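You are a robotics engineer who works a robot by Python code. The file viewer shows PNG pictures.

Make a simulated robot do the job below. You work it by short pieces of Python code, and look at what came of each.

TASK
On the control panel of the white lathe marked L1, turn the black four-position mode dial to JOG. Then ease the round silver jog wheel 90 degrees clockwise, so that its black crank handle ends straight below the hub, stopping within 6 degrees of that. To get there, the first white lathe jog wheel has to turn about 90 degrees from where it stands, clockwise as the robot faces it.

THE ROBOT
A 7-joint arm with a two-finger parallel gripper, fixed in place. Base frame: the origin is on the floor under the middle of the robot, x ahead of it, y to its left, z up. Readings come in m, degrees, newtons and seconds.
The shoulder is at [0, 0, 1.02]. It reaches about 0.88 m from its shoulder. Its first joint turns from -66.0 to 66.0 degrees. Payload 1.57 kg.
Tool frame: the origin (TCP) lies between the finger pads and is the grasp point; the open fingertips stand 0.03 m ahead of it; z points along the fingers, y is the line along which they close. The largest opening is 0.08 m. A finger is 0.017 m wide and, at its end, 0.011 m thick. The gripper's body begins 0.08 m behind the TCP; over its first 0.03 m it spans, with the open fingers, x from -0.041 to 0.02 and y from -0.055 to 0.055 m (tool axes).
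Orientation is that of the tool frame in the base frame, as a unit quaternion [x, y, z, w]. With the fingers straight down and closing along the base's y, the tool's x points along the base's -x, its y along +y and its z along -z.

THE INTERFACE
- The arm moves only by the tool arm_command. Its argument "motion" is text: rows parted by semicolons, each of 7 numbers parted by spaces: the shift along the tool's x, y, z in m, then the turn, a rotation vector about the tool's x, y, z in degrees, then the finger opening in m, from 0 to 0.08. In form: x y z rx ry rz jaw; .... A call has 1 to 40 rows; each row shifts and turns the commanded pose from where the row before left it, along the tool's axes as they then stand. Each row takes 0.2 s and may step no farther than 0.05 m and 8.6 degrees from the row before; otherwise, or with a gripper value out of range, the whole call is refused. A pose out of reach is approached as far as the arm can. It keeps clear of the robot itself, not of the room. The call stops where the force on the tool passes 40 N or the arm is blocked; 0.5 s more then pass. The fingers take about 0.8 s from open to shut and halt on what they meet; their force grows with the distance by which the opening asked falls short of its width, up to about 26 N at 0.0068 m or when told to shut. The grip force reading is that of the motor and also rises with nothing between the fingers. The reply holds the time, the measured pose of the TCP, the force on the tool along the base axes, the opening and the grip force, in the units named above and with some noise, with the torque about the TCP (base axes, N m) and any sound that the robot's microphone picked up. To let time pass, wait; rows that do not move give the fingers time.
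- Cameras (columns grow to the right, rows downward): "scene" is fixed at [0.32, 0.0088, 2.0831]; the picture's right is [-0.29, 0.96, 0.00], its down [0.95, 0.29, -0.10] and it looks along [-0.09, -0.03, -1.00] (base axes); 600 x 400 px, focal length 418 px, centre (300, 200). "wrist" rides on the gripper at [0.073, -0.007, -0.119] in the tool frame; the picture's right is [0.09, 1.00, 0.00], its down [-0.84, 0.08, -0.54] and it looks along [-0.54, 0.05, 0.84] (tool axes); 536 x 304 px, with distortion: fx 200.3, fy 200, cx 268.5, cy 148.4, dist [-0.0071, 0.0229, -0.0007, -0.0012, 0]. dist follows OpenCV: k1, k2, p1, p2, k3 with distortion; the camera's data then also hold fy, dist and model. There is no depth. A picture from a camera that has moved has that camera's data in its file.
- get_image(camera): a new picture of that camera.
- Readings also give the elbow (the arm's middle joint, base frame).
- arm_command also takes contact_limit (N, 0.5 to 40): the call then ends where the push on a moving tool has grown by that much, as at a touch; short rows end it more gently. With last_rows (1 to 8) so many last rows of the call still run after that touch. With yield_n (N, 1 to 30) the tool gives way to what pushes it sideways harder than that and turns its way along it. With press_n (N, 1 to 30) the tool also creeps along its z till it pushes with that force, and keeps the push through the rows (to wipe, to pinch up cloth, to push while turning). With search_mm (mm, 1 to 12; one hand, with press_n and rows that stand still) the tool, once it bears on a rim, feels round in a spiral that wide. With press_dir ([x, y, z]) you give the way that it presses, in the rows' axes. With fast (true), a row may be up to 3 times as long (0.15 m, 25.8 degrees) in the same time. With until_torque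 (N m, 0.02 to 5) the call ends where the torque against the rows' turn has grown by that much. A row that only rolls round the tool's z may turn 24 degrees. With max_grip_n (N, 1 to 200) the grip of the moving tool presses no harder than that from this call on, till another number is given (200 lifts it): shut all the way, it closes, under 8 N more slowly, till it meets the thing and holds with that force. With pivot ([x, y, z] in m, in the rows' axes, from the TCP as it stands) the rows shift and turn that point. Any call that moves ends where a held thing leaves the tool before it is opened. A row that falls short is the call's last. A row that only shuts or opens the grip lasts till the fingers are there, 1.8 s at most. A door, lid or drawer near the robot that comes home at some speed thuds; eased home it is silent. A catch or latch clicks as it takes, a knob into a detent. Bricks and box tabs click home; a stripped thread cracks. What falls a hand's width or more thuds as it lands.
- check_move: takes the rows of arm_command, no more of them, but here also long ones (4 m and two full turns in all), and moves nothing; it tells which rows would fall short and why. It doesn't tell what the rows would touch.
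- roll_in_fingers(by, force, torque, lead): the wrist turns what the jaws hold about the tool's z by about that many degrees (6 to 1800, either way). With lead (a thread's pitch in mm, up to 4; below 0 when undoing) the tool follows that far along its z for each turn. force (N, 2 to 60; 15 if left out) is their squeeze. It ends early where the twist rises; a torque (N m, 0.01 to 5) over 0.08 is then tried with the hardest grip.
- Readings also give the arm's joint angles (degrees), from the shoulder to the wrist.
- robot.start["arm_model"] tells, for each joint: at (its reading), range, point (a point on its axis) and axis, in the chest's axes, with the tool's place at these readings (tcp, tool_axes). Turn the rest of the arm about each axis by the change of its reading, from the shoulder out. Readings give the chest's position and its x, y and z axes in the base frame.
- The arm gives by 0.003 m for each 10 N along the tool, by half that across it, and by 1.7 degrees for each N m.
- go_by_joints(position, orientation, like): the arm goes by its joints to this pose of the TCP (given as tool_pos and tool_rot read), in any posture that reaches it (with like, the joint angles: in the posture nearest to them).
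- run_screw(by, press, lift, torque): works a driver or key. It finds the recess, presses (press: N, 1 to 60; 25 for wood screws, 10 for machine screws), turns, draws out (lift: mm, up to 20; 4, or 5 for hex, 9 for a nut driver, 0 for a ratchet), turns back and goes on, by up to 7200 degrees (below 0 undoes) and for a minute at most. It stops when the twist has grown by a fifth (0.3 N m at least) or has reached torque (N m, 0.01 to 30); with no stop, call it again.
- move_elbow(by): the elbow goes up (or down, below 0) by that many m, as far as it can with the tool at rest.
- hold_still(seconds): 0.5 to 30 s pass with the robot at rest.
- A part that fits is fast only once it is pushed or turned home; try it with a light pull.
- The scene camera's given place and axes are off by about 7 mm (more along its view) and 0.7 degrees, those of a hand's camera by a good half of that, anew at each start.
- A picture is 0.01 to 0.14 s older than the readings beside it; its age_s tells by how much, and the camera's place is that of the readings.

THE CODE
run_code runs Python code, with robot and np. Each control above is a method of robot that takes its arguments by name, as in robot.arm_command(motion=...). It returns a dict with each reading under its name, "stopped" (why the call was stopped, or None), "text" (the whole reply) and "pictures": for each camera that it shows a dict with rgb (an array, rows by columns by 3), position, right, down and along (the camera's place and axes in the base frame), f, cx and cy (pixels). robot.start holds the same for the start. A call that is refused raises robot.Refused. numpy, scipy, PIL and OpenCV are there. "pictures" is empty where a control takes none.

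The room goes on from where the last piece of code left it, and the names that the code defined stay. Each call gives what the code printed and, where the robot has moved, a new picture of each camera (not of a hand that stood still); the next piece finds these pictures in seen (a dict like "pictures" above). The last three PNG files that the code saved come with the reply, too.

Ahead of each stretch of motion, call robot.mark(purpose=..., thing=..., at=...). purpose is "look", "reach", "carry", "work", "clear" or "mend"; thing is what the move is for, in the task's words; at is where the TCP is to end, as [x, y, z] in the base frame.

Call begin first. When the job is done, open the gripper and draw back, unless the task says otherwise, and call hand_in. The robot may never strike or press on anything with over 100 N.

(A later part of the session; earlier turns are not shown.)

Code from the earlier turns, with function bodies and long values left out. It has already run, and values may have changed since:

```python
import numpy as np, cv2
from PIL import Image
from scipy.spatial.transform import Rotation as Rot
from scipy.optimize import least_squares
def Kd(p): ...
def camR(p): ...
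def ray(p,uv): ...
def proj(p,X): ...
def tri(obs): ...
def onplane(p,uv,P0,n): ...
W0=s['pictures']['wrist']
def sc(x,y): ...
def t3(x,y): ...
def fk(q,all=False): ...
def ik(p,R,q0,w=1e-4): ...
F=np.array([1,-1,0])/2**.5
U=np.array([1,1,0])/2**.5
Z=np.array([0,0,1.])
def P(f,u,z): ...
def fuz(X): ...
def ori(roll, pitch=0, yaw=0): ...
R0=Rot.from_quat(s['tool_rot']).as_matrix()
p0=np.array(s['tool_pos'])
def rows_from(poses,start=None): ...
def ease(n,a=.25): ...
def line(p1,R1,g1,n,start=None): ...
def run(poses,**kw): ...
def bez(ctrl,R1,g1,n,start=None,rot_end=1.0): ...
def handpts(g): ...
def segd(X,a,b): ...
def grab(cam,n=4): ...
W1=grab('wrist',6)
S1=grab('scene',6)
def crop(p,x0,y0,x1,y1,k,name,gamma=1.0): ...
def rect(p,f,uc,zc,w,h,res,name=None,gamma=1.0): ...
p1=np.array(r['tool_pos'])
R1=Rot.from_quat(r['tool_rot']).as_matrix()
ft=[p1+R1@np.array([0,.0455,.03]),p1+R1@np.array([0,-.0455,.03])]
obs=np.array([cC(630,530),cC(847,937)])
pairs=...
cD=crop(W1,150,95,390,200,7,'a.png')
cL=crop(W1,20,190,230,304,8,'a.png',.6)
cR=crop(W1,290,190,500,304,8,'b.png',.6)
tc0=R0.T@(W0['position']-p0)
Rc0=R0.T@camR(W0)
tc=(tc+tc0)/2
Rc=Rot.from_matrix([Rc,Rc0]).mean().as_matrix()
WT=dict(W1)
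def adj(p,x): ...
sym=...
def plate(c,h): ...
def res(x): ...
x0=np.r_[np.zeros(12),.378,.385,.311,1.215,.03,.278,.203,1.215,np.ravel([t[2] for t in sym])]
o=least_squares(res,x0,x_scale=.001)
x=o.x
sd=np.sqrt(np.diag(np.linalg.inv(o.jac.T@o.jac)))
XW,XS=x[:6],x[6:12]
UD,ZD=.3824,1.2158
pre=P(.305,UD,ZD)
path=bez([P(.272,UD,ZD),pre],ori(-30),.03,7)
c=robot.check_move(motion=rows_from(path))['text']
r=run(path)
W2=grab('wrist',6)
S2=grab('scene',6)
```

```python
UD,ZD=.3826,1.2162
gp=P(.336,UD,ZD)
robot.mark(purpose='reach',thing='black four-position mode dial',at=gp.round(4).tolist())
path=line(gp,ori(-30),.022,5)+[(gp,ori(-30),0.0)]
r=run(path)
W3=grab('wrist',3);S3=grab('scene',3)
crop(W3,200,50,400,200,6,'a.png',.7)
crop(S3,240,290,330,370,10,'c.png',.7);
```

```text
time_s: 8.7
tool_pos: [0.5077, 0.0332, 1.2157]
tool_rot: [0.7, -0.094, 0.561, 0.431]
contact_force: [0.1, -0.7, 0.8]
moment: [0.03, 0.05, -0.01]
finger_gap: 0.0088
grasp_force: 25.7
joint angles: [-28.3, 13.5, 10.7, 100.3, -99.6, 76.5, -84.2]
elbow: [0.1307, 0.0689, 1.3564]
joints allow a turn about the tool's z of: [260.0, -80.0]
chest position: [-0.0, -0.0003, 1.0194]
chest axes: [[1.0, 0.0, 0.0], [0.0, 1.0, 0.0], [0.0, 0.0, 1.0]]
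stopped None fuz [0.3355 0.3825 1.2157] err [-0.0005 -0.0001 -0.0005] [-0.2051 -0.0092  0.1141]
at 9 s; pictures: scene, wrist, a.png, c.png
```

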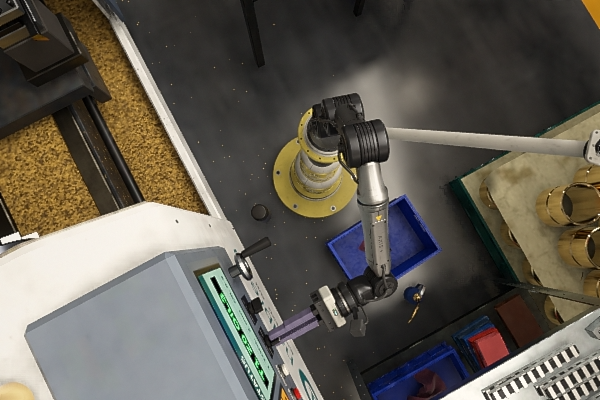

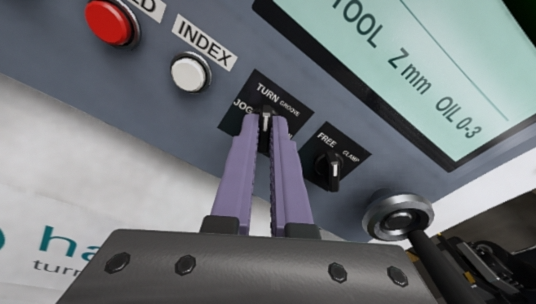

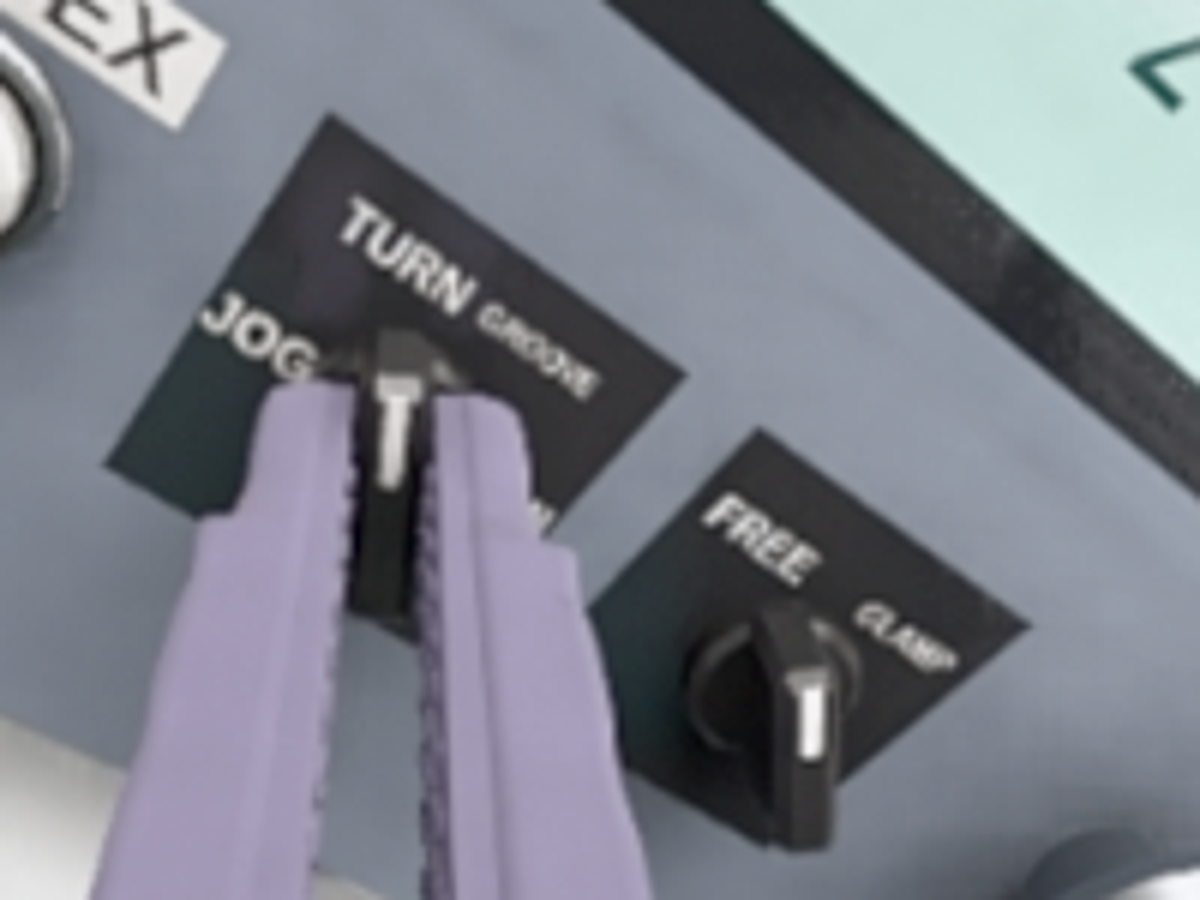

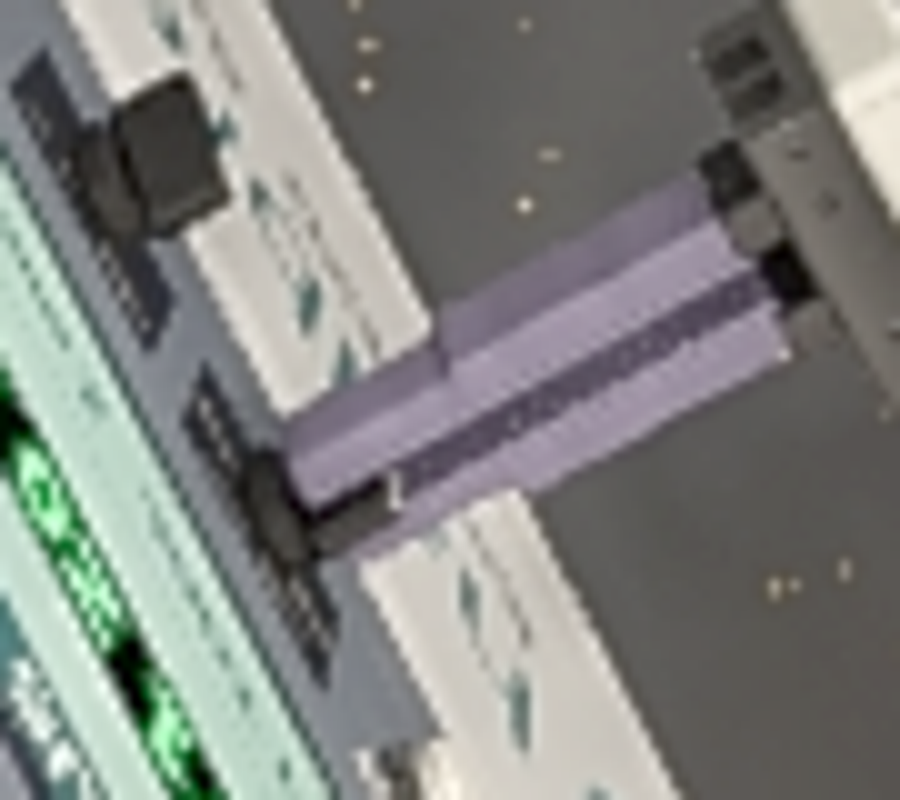

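```python
path=line(gp,ori(-90),0.0,10)
c=robot.check_move(motion=rows_from(path))['text'];assert 'every row is in reach' in c,c
robot.mark(purpose='work',thing='black four-position mode dial',at=gp.round(4).tolist())
r=run(path,until_torque=0.8)
W4=grab('wrist',4);S4=grab('scene',3)
crop(W4,200,50,400,200,6,'a.png',.7)
rect(adj(W4,XW),.378,.345,1.2158,.16,.09,.00015,'b.png',.7);
```

```text
time_s: 11.0
tool_pos: [0.5084, 0.0333, 1.2156]
tool_rot: [0.653, 0.27, 0.27, 0.654]
contact_force: [0.3, 0.4, -0.7]
moment: [0.16, 0.09, -0.07]
finger_gap: 0.0088
grasp_force: 26.2
joint angles: [-28.3, 15.2, 7.5, 102.2, -99.7, 76.3, -144.0]
elbow: [0.129, 0.0702, 1.3589]
joints allow a turn about the tool's z of: [320.0, -20.0]
chest position: [-0.0, -0.0003, 1.0194]
chest axes: [[1.0, 0.0, 0.0], [0.0, 1.0, 0.0], [0.0, 0.0, 1.0]]
heard: click
stopped None fuz [0.3359 0.383  1.2156] err [-0.0001  0.0004 -0.0006] [-0.0749 -0.1031 -0.031 ]
at 11 s; pictures: scene, wrist, a.png, b.png
```

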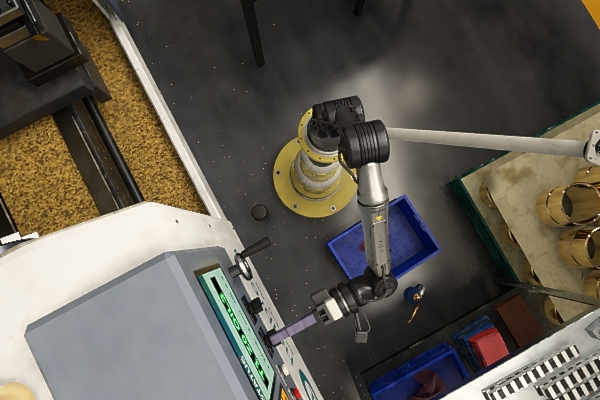

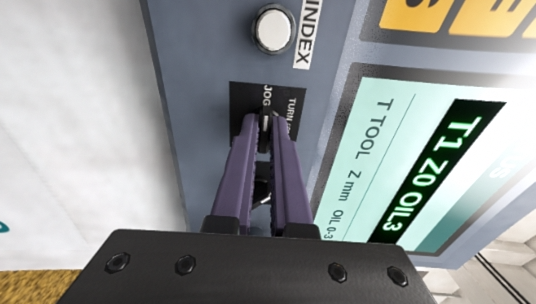

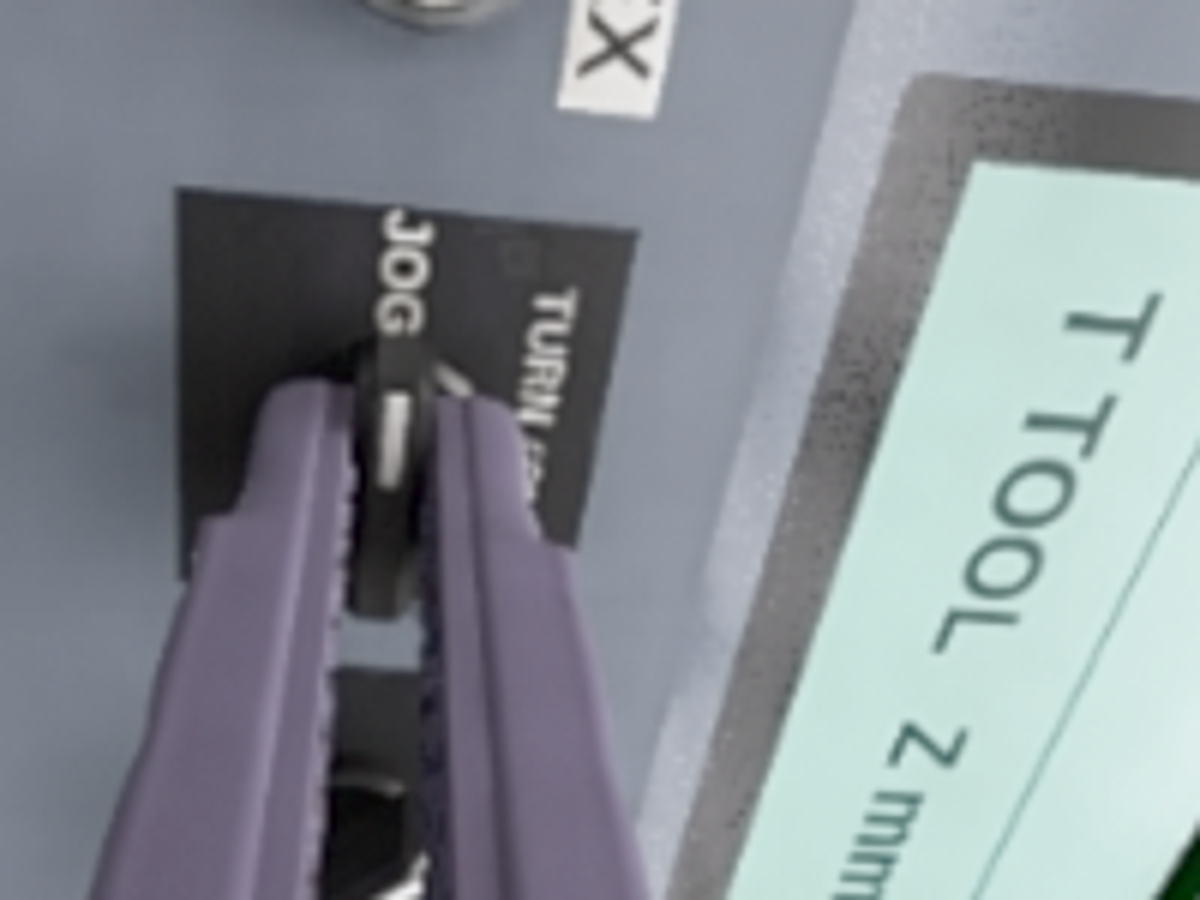

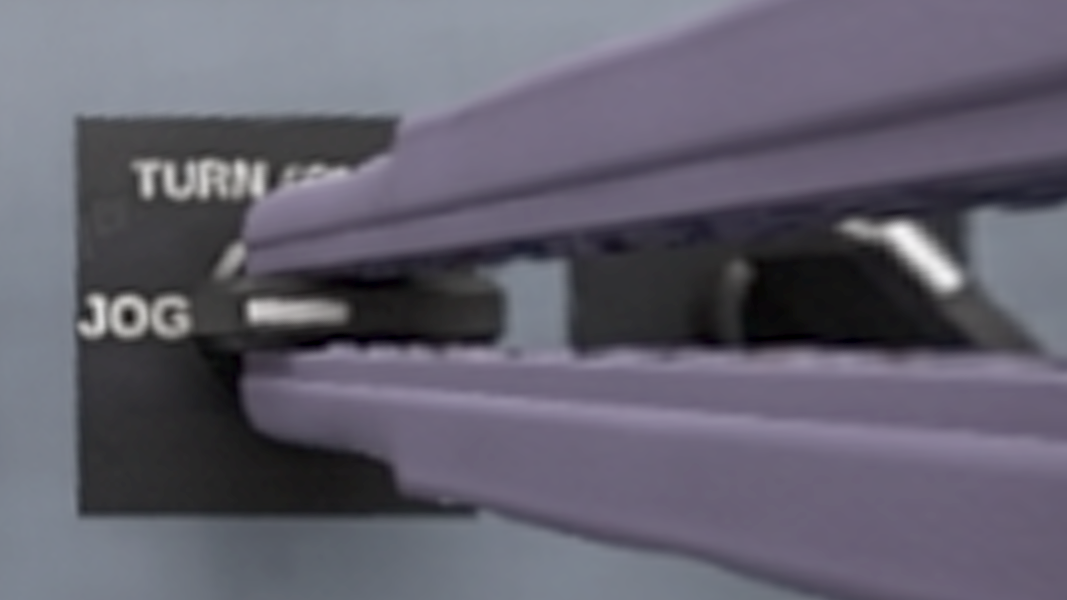

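```python
ims=[]
for f_,uc,rads in ((.3445,.226,(.009,.029)),(.2775,.2037,(.008,.01))):
    row=[]
    for W in (W1,W2,W3):
        im=rect(adj(W,XW),f_,uc,1.216,.08,.08,.00016,None,.6).copy()
        for rr in rads: cv2.circle(im,(250,250),int(rr/.00016),(255,0,0),1)
        cv2.drawMarker(im,(250,250),(255,0,0),cv2.MARKER_CROSS,12,1)
        row.append(im)
    ims.append(np.hstack(row))
Image.fromarray(np.vstack(ims)).save('a.png')
# plan view at hub height
def plan(p,z,fc,uc,w,h,res,gamma=.7):
    nx,ny=int(round(w/res)),int(round(h/res))
    uu,ff=np.meshgrid(uc-(np.arange(nx)-nx/2)*res,fc-(np.arange(ny)-ny/2)*res)
    X=ff.reshape(-1,1)*F+uu.reshape(-1,1)*U+z*Z
    Xc=(X-p['position'])@camR(p)
    im=cv2.remap(p['rgb'],(p['f']*Xc[:,0]/Xc[:,2]+p['cx']).reshape(ny,nx).astype(np.float32),(p['f']*Xc[:,1]/Xc[:,2]+p['cy']).reshape(ny,nx).astype(np.float32),cv2.INTER_CUBIC)
    im=(255*(im/255.)**gamma).astype(np.uint8)
    for v in np.arange(0,1,.01):
        xx=int(round(nx/2-(v-uc)/res));yy=int(round(ny/2-(v-fc)/res))
        if 0<xx<nx: cv2.line(im,(xx,0),(xx,ny),(0,160,255),1);cv2.putText(im,'%.2f'%v,(xx+2,14),0,.5,(255,0,0))
        if 0<yy<ny: cv2.line(im,(0,yy),(nx,yy),(0,160,255),1);cv2.putText(im,'%.2f'%v,(2,yy-2),0,.5,(255,255,0))
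    return im
Image.fromarray(plan(adj(S1,XS),1.216,.325,.225,.1,.12,.000125)).save('b.png')
```

```text
at 11 s; pictures: a.png, b.png
```

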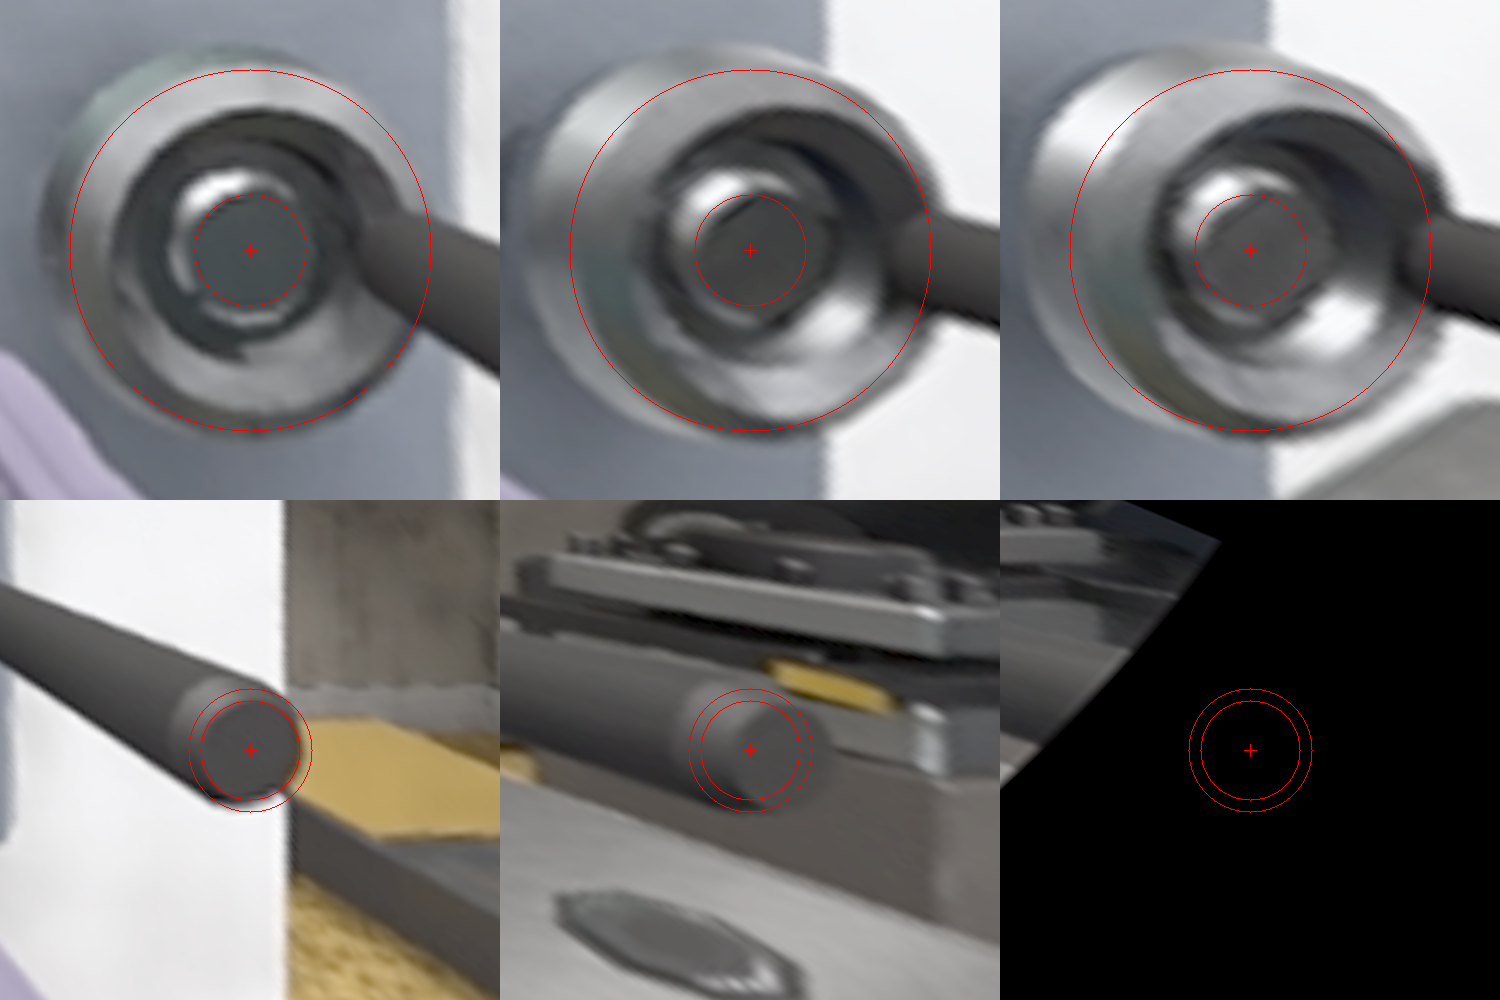

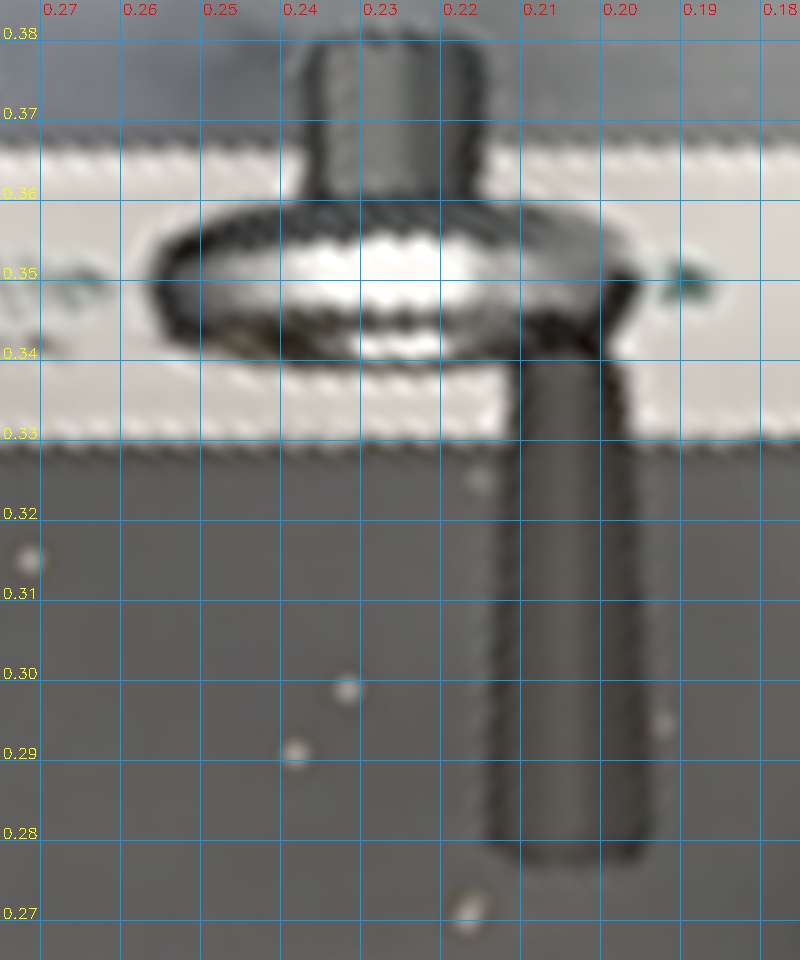

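```python
UW,ZW=.2258,1.2163
back=P(.306,UD-.004,ZD)
wp=P(.336,UW,ZW)
pathA=[(gp,ori(-90),0.026)]+bez([P(.315,UD,ZD),back],ori(-90),.05,4,start=(gp,ori(-90),.026))
pathB=bez([P(.292,.34,ZW),P(.285,UW,ZW),P(.30,UW,ZW),wp],ori(-90),.08,12,start=pathA[-1],rot_end=.35)
for pp,RR,g in pathA+pathB: print(fuz(pp),round(g,3))
c=robot.check_move(motion=rows_from(pathA+pathB))['text'];assert 'every row is in reach' in c,c
robot.mark(purpose='clear',thing='black four-position mode dial',at=back.round(4).tolist())
r=run(pathA)
W5=grab('wrist',4)
rect(adj(W5,XW),.352,UD,1.216,.08,.06,.0001,'a.png',.7)
def pointer_angle(W,uc):
    im=rect(adj(W,XW),.352,uc,1.216,.036,.036,.0002).astype(float)
    m=(im.min(2)>110)&(im.max(2)-im.min(2)<30)
    n,lab,st,cen=cv2.connectedComponentsWithStats(m.astype(np.uint8))
    best=None
    for i in range(1,n):
        if st[i,4]<150: continue
        d=np.linalg.norm(cen[i]-90)
        if best is None or d<best[0]: best=(d,i)
    if best is None: return None
    cx,cy=cen[best[1]]-90
    return np.degrees(np.arctan2(cx,-cy))
a=pointer_angle(W5,UD);print('pointer',a)
if r['stopped'] is None and a is not None and abs(a+90)<15:
    robot.mark(purpose='reach',thing='round silver jog wheel',at=wp.round(4).tolist())
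    r=run(pathB)
    W6=grab('wrist',6);S6=grab('scene',4)
    crop(W6,170,60,370,240,6,'b.png',.7)
```

```text
[0.336  0.3826 1.2162] 0.026
[0.3278 0.3824 1.2162] 0.031
[0.318  0.3816 1.2162] 0.038
[0.3102 0.3801 1.2162] 0.045
[0.306  0.3786 1.2162] 0.05
[0.3046 0.3742 1.2162] 0.052
[0.301  0.3598 1.2162] 0.058
[0.2971 0.3362 1.2163] 0.067
[0.2945 0.3102 1.2163] 0.075
[0.2937 0.2854 1.2163] 0.08
[0.295  0.2639 1.2163] 0.08
[0.2985 0.2471 1.2163] 0.08
[0.3043 0.2354 1.2163] 0.08
[0.3126 0.2288 1.2163] 0.08
[0.3231 0.2262 1.2163] 0.08
[0.3323 0.2258 1.2163] 0.08
[0.336  0.2258 1.2163] 0.08
time_s: 12.5
tool_pos: [0.4852, 0.052, 1.2139]
tool_rot: [0.653, 0.27, 0.272, 0.654]
contact_force: [-0.7, -0.4, 0.2]
moment: [-0.03, -0.01, 0.04]
finger_gap: 0.0495
grasp_force: 0.1
joint angles: [-32.3, 13.3, 8.1, 104.5, -97.7, 79.8, -143.4]
elbow: [0.1137, 0.0749, 1.3612]
joints allow a turn about the tool's z of: [320.0, -20.0]
chest position: [-0.0, -0.0003, 1.0194]
chest axes: [[1.0, 0.0, 0.0], [0.0, 1.0, 0.0], [0.0, 0.0, 1.0]]
stopped None fuz [0.3063 0.3799 1.2139] err [ 0.0003  0.0013 -0.0023] [-0.1368  0.0466  0.1187]
pointer -98.18932019869038
time_s: 15.2
tool_pos: [0.3976, -0.0763, 1.2165]
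tool_rot: [0.653, 0.268, 0.27, 0.655]
contact_force: [0.2, -0.5, -0.2]
moment: [0.03, 0.02, 0.01]
finger_gap: 0.0798
grasp_force: 0.1
joint angles: [-18.3, -7.6, 11.8, 127.1, -108.3, 70.6, -135.5]
elbow: [0.0167, 0.0037, 1.3835]
joints allow a turn about the tool's z of: [320.0, -30.0]
chest position: [-0.0, -0.0003, 1.0194]
chest axes: [[1.0, 0.0, 0.0], [0.0, 1.0, 0.0], [0.0, 0.0, 1.0]]
stopped None fuz [0.3351 0.2272 1.2165] err [-0.0009  0.0014  0.0002] [-0.2117 -0.2838  0.0877]
at 15 s; pictures: scene, wrist, a.png, b.png
```

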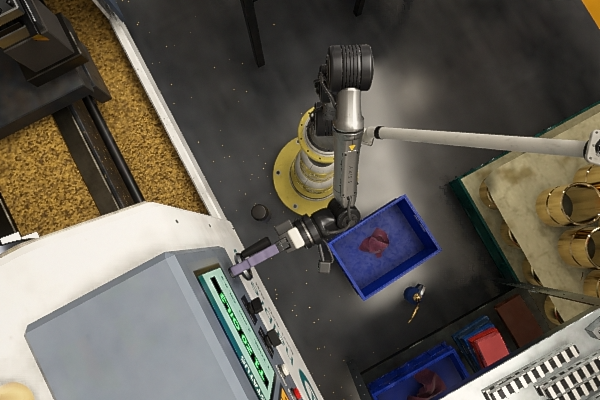

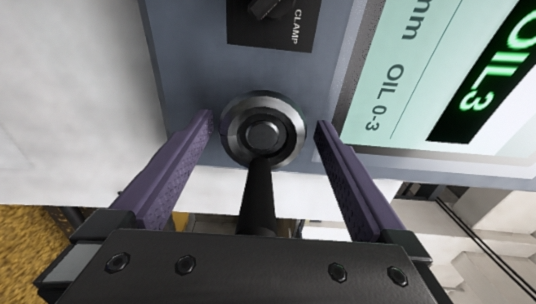

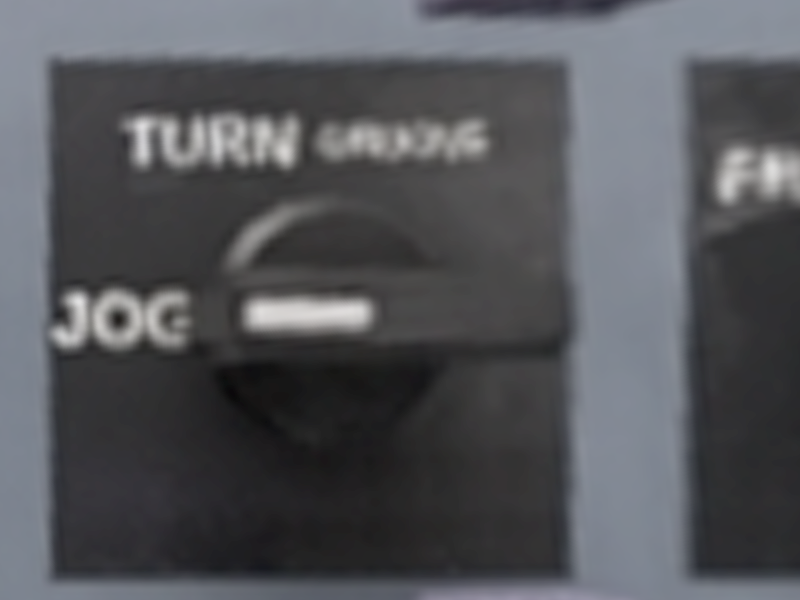

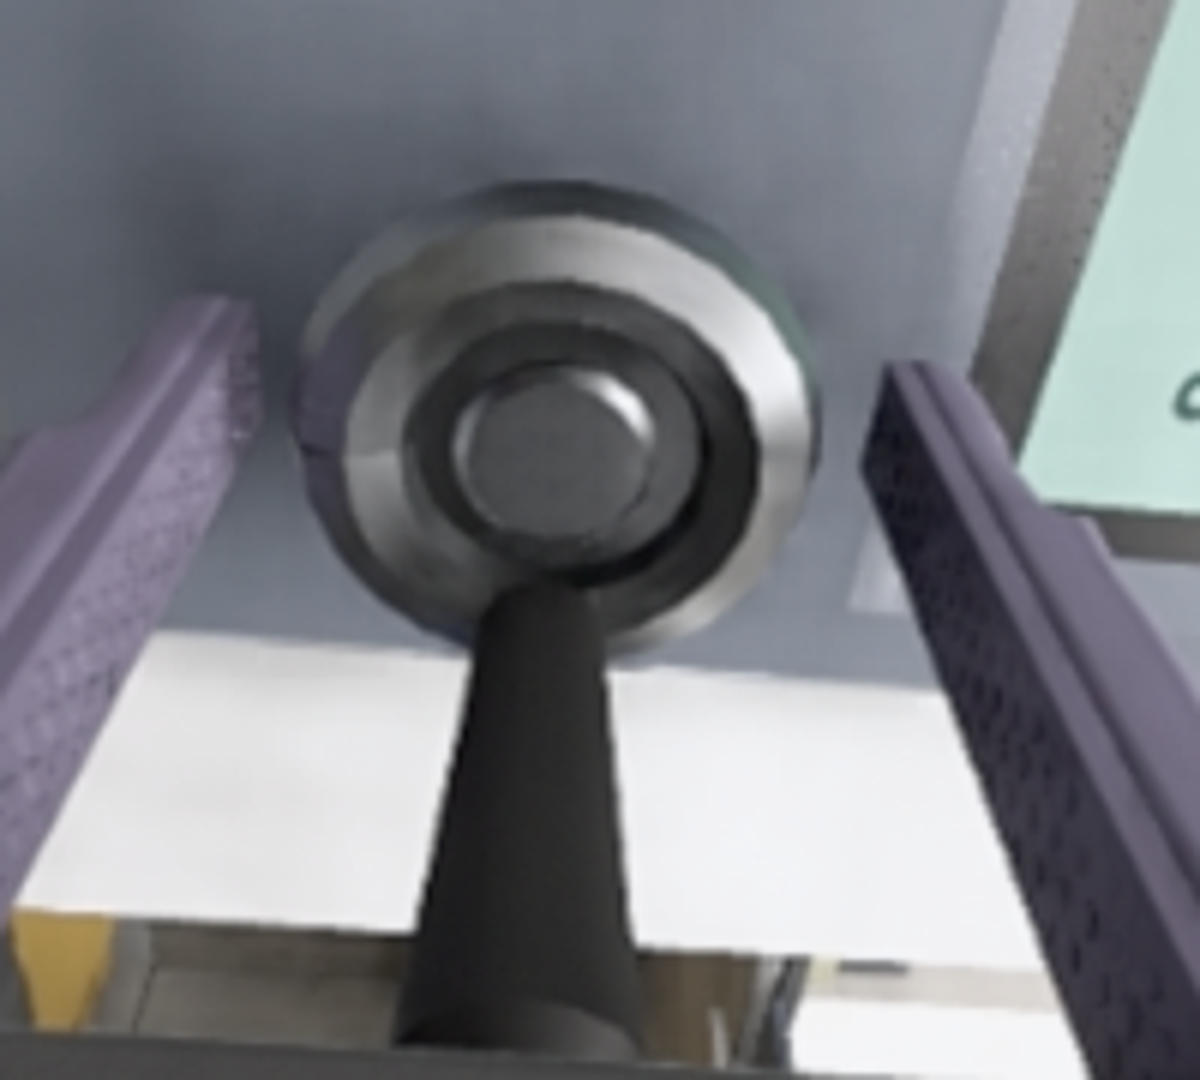

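```python
w6=adj(W6,XW)
c6=lambda x,y:((x+.5)/6-.5+170,(y+.5)/6-.5+60)
print('hub',fuz(onplane(w6,c6(555,457),F*.3445,F)))
print('rim L,R',fuz(onplane(w6,c6(290,410),F*.3495,F)),fuz(onplane(w6,c6(822,430),F*.3495,F)))
print('tri hub',[ (fuz(X),e) for X,e in [tri([(w6,c6(555,457)),(adj(W1,XW),pairs['hub'][0])])]])
for uv in ((541,630),(535,800),(520,1000)):
    print('handle',fuz(onplane(w6,c6(*uv),U*.204,U)))
im=rect(w6,.3445,UW,ZW,.1,.1,.0001,None,.6).copy()
for rr in (.009,.03): cv2.circle(im,(500,500),int(rr/.0001),(255,0,0),1)
cv2.line(im,(0,500),(1000,500),(255,0,0),1);cv2.line(im,(500,0),(500,1000),(255,0,0),1)
Image.fromarray(im).save('a.png')
rr=robot.get_image(camera='wrist');print(rr['text'])
```

```text
hub [0.3445 0.2274 1.2158]
rim L,R [0.3495 0.228  1.1833] [0.3495 0.2315 1.2483]
tri hub [(array([0.3442, 0.2266, 1.2158]), [array([-0.0775,  1.0988]), array([-0.7964, -0.196 ])])]
handle [0.3408 0.204  1.216 ]
handle [0.311  0.204  1.2163]
handle [0.2863 0.204  1.216 ]
taken
at 15 s; pictures: a.png
```

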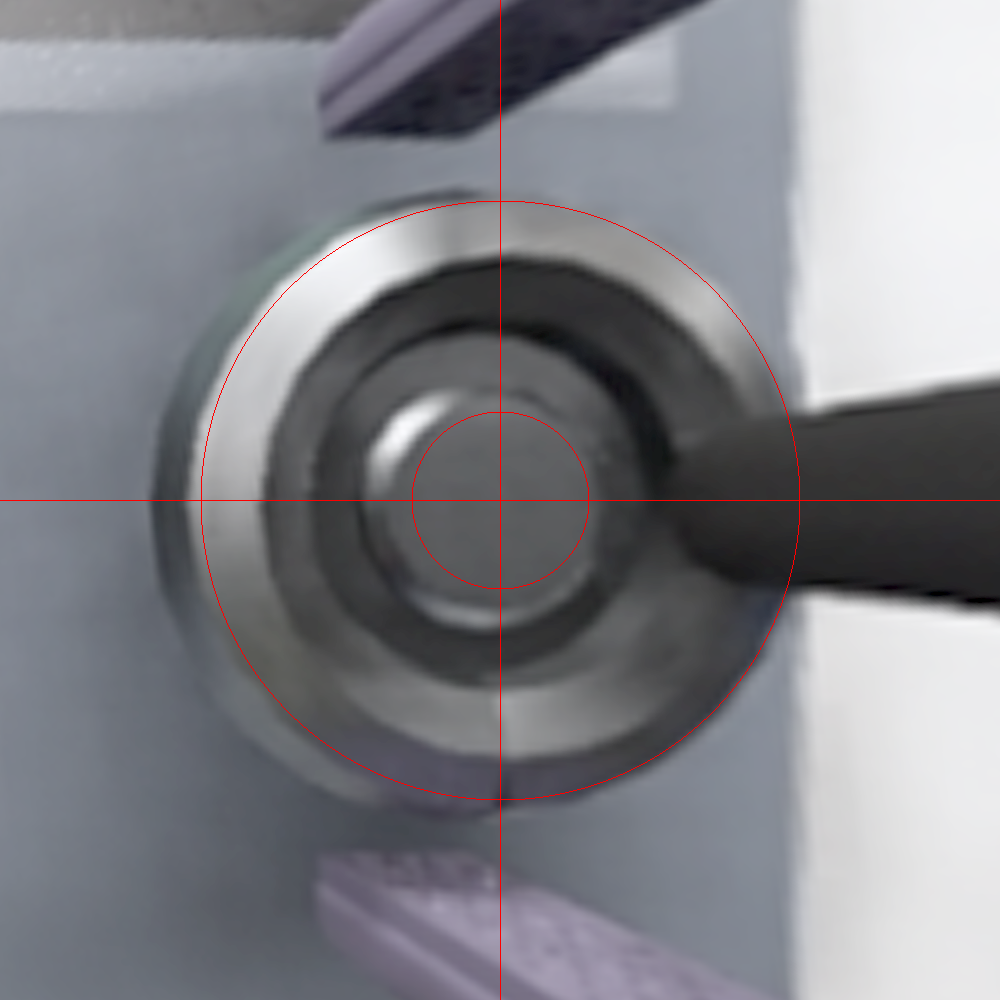

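```python
robot.mark(purpose='reach',thing='round silver jog wheel',at=wp.round(4).tolist())
r=run([(wp,ori(-90),0.0)])
if .055<r['finger_gap']<.068 and np.linalg.norm(r['contact_force'])<12:
    wp2=P(.336,.2262,1.216)
    path=line(wp2,ori(0),0.0,20)
    c=robot.check_move(motion=rows_from(path))['text'];assert 'every row is in reach' in c,c
    robot.mark(purpose='work',thing='round silver jog wheel',at=wp2.round(4).tolist())
    r=run(path,until_torque=0.8)
W7=grab('wrist',6);S7=grab('scene',4)
c7=crop(W7,170,60,370,240,6,'b.png',.7)
def showwheel(W,name):
    im=rect(adj(W,XW),.3445,.2262,1.216,.1,.1,.0001,None,.6).copy()
    for rr in (.009,.03): cv2.circle(im,(500,500),int(rr/.0001),(255,0,0),1)
    cv2.line(im,(0,500),(1000,500),(255,0,0),1);cv2.line(im,(500,0),(500,1000),(255,0,0),1)
    Image.fromarray(im).save(name)
showwheel(W7,'a.png')
```

```text
time_s: 16.5
tool_pos: [0.3986, -0.0777, 1.2145]
tool_rot: [0.653, 0.271, 0.268, 0.655]
contact_force: [-0.1, -0.6, -1.3]
mean force: [-0.01, -0.22, -0.51]
moment: [0.03, 0.05, -0.01]
finger_gap: 0.0619
grasp_force: 26.0
joint angles: [-18.2, -7.6, 11.8, 127.2, -108.3, 70.5, -135.7]
elbow: [0.0166, 0.0071, 1.386]
joints allow a turn about the tool's z of: [320.0, -30.0]
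chest position: [0.0001, -0.0003, 1.0194]
chest axes: [[1.0, 0.0, -0.0001], [0.0, 1.0, 0.0], [0.0001, 0.0, 1.0]]
stopped None fuz [0.3368 0.2269 1.2145] err [ 0.0008  0.0011 -0.0018] [-0.0567 -0.2089 -0.2865]
time_s: 20.6
tool_pos: [0.3984, -0.0762, 1.2139]
tool_rot: [0.656, -0.269, 0.651, 0.271]
contact_force: [2.2, 0.4, -7.8]
moment: [0.01, 0.06, -0.05]
finger_gap: 0.0619
grasp_force: 25.9
joint angles: [-18.3, -12.8, 20.8, 121.8, -107.6, 69.7, -47.3]
elbow: [0.009, 0.0047, 1.3801]
joints allow a turn about the tool's z of: [230.0, -120.0]
chest position: [0.0002, -0.0003, 1.0194]
chest axes: [[1.0, 0.0, -0.0002], [0.0, 1.0, 0.0], [0.0002, 0.0, 1.0]]
stopped None fuz [0.3356 0.2278 1.2139] err [-0.0004  0.0016 -0.0021] [ 0.1031 -0.3123 -0.3048]
at 21 s; pictures: scene, wrist, b.png, a.png
```

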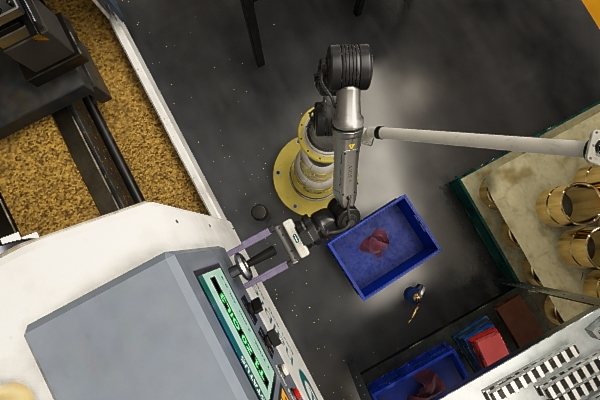

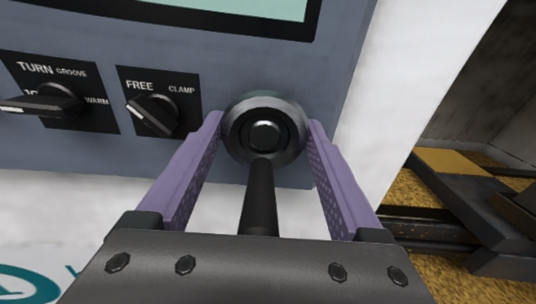

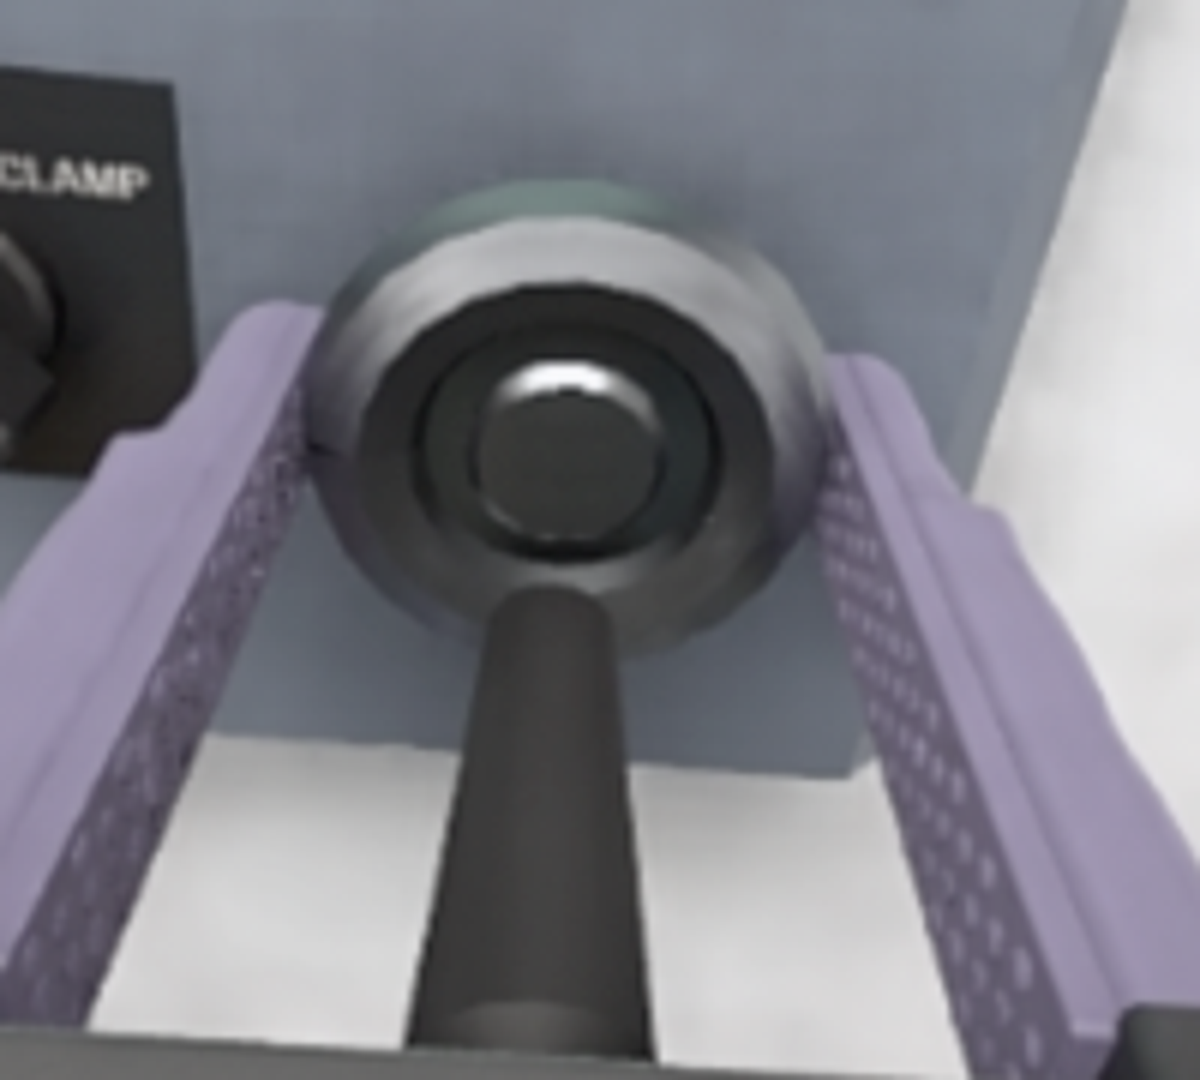

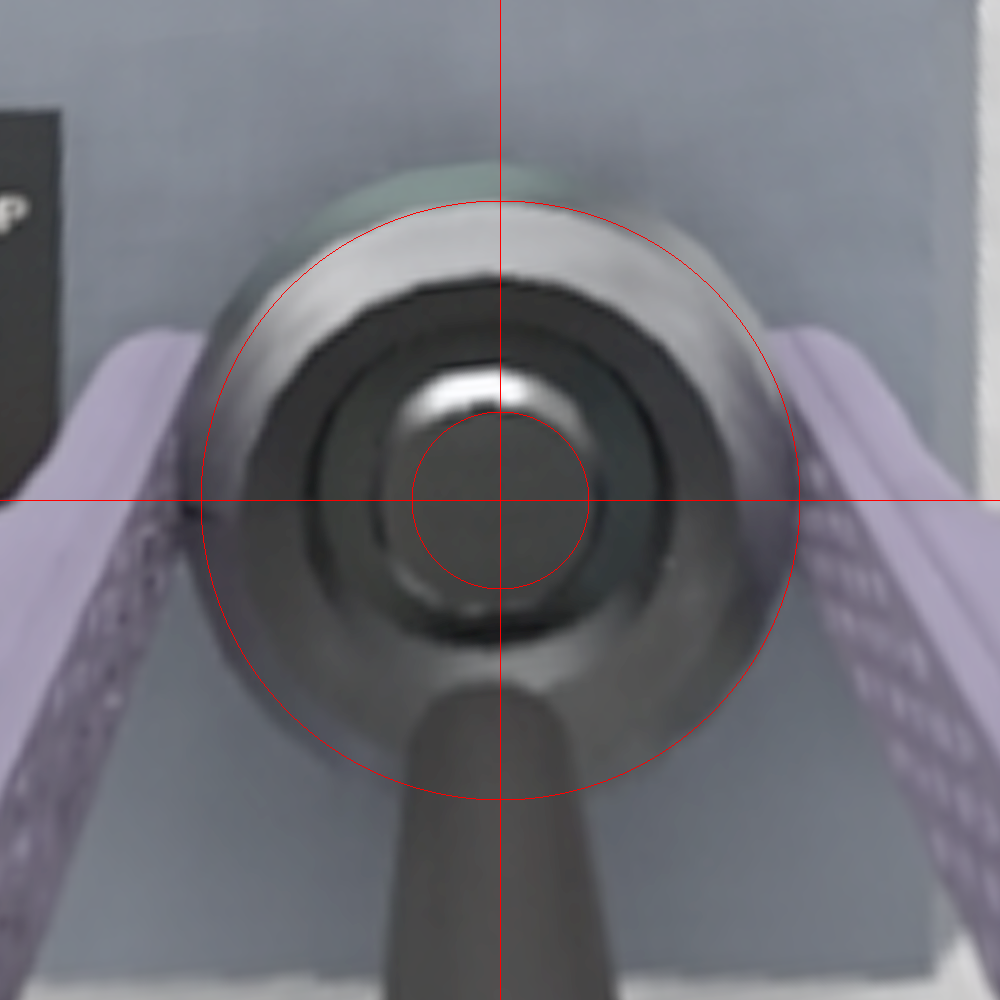

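```python
out=P(.205,.2262,1.216)
path=[(wp2,ori(0),.08)]+line(out,ori(0),.08,8,start=(wp2,ori(0),.08))
c=robot.check_move(motion=rows_from(path))['text'];assert 'every row is in reach' in c,c
robot.mark(purpose='clear',thing='round silver jog wheel',at=out.round(4).tolist())
r=run(path)
W8=grab('wrist',6);S8=grab('scene',6)
c8=crop(W8,110,40,340,160,7,'a.png',.7)
w8=adj(W8,XW);row=[]
for f_ in (.3445,.277):
    im=rect(w8,f_,.2265,1.206,.08,.1,.000125,None,.6).copy()
    cv2.line(im,(320,0),(320,800),(255,0,0),1)
    cv2.circle(im,(320,320 if f_>.3 else 496),64,(255,0,0),1);row.append(im)
Image.fromarray(np.hstack(row)).save('b.png')
Image.fromarray(plan(adj(S8,XS),1.194,.325,.228,.1,.12,.000125)).save('c.png')
```

```text
time_s: 23.5
tool_pos: [0.3043, 0.0167, 1.2152]
tool_rot: [0.655, -0.271, 0.651, 0.271]
contact_force: [-0.7, -0.1, 0.1]
moment: [0.01, 0.03, 0.01]
finger_gap: 0.0797
grasp_force: 0.0
joint angles: [-49.3, -17.2, 20.5, 126.1, -87.1, 93.1, -50.6]
elbow: [-0.0096, -0.0134, 1.3758]
joints allow a turn about the tool's z of: [250.0, -120.0]
chest position: [-0.0, -0.0003, 1.0194]
chest axes: [[1.0, 0.0, 0.0], [0.0, 1.0, 0.0], [0.0, 0.0, 1.0]]
stopped None fuz [0.2034 0.227  1.2152] err [-0.0016  0.0008 -0.0008] [-0.0776 -0.2995 -0.1241]
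at 23 s; pictures: scene, wrist, a.png, b.png, c.png
```

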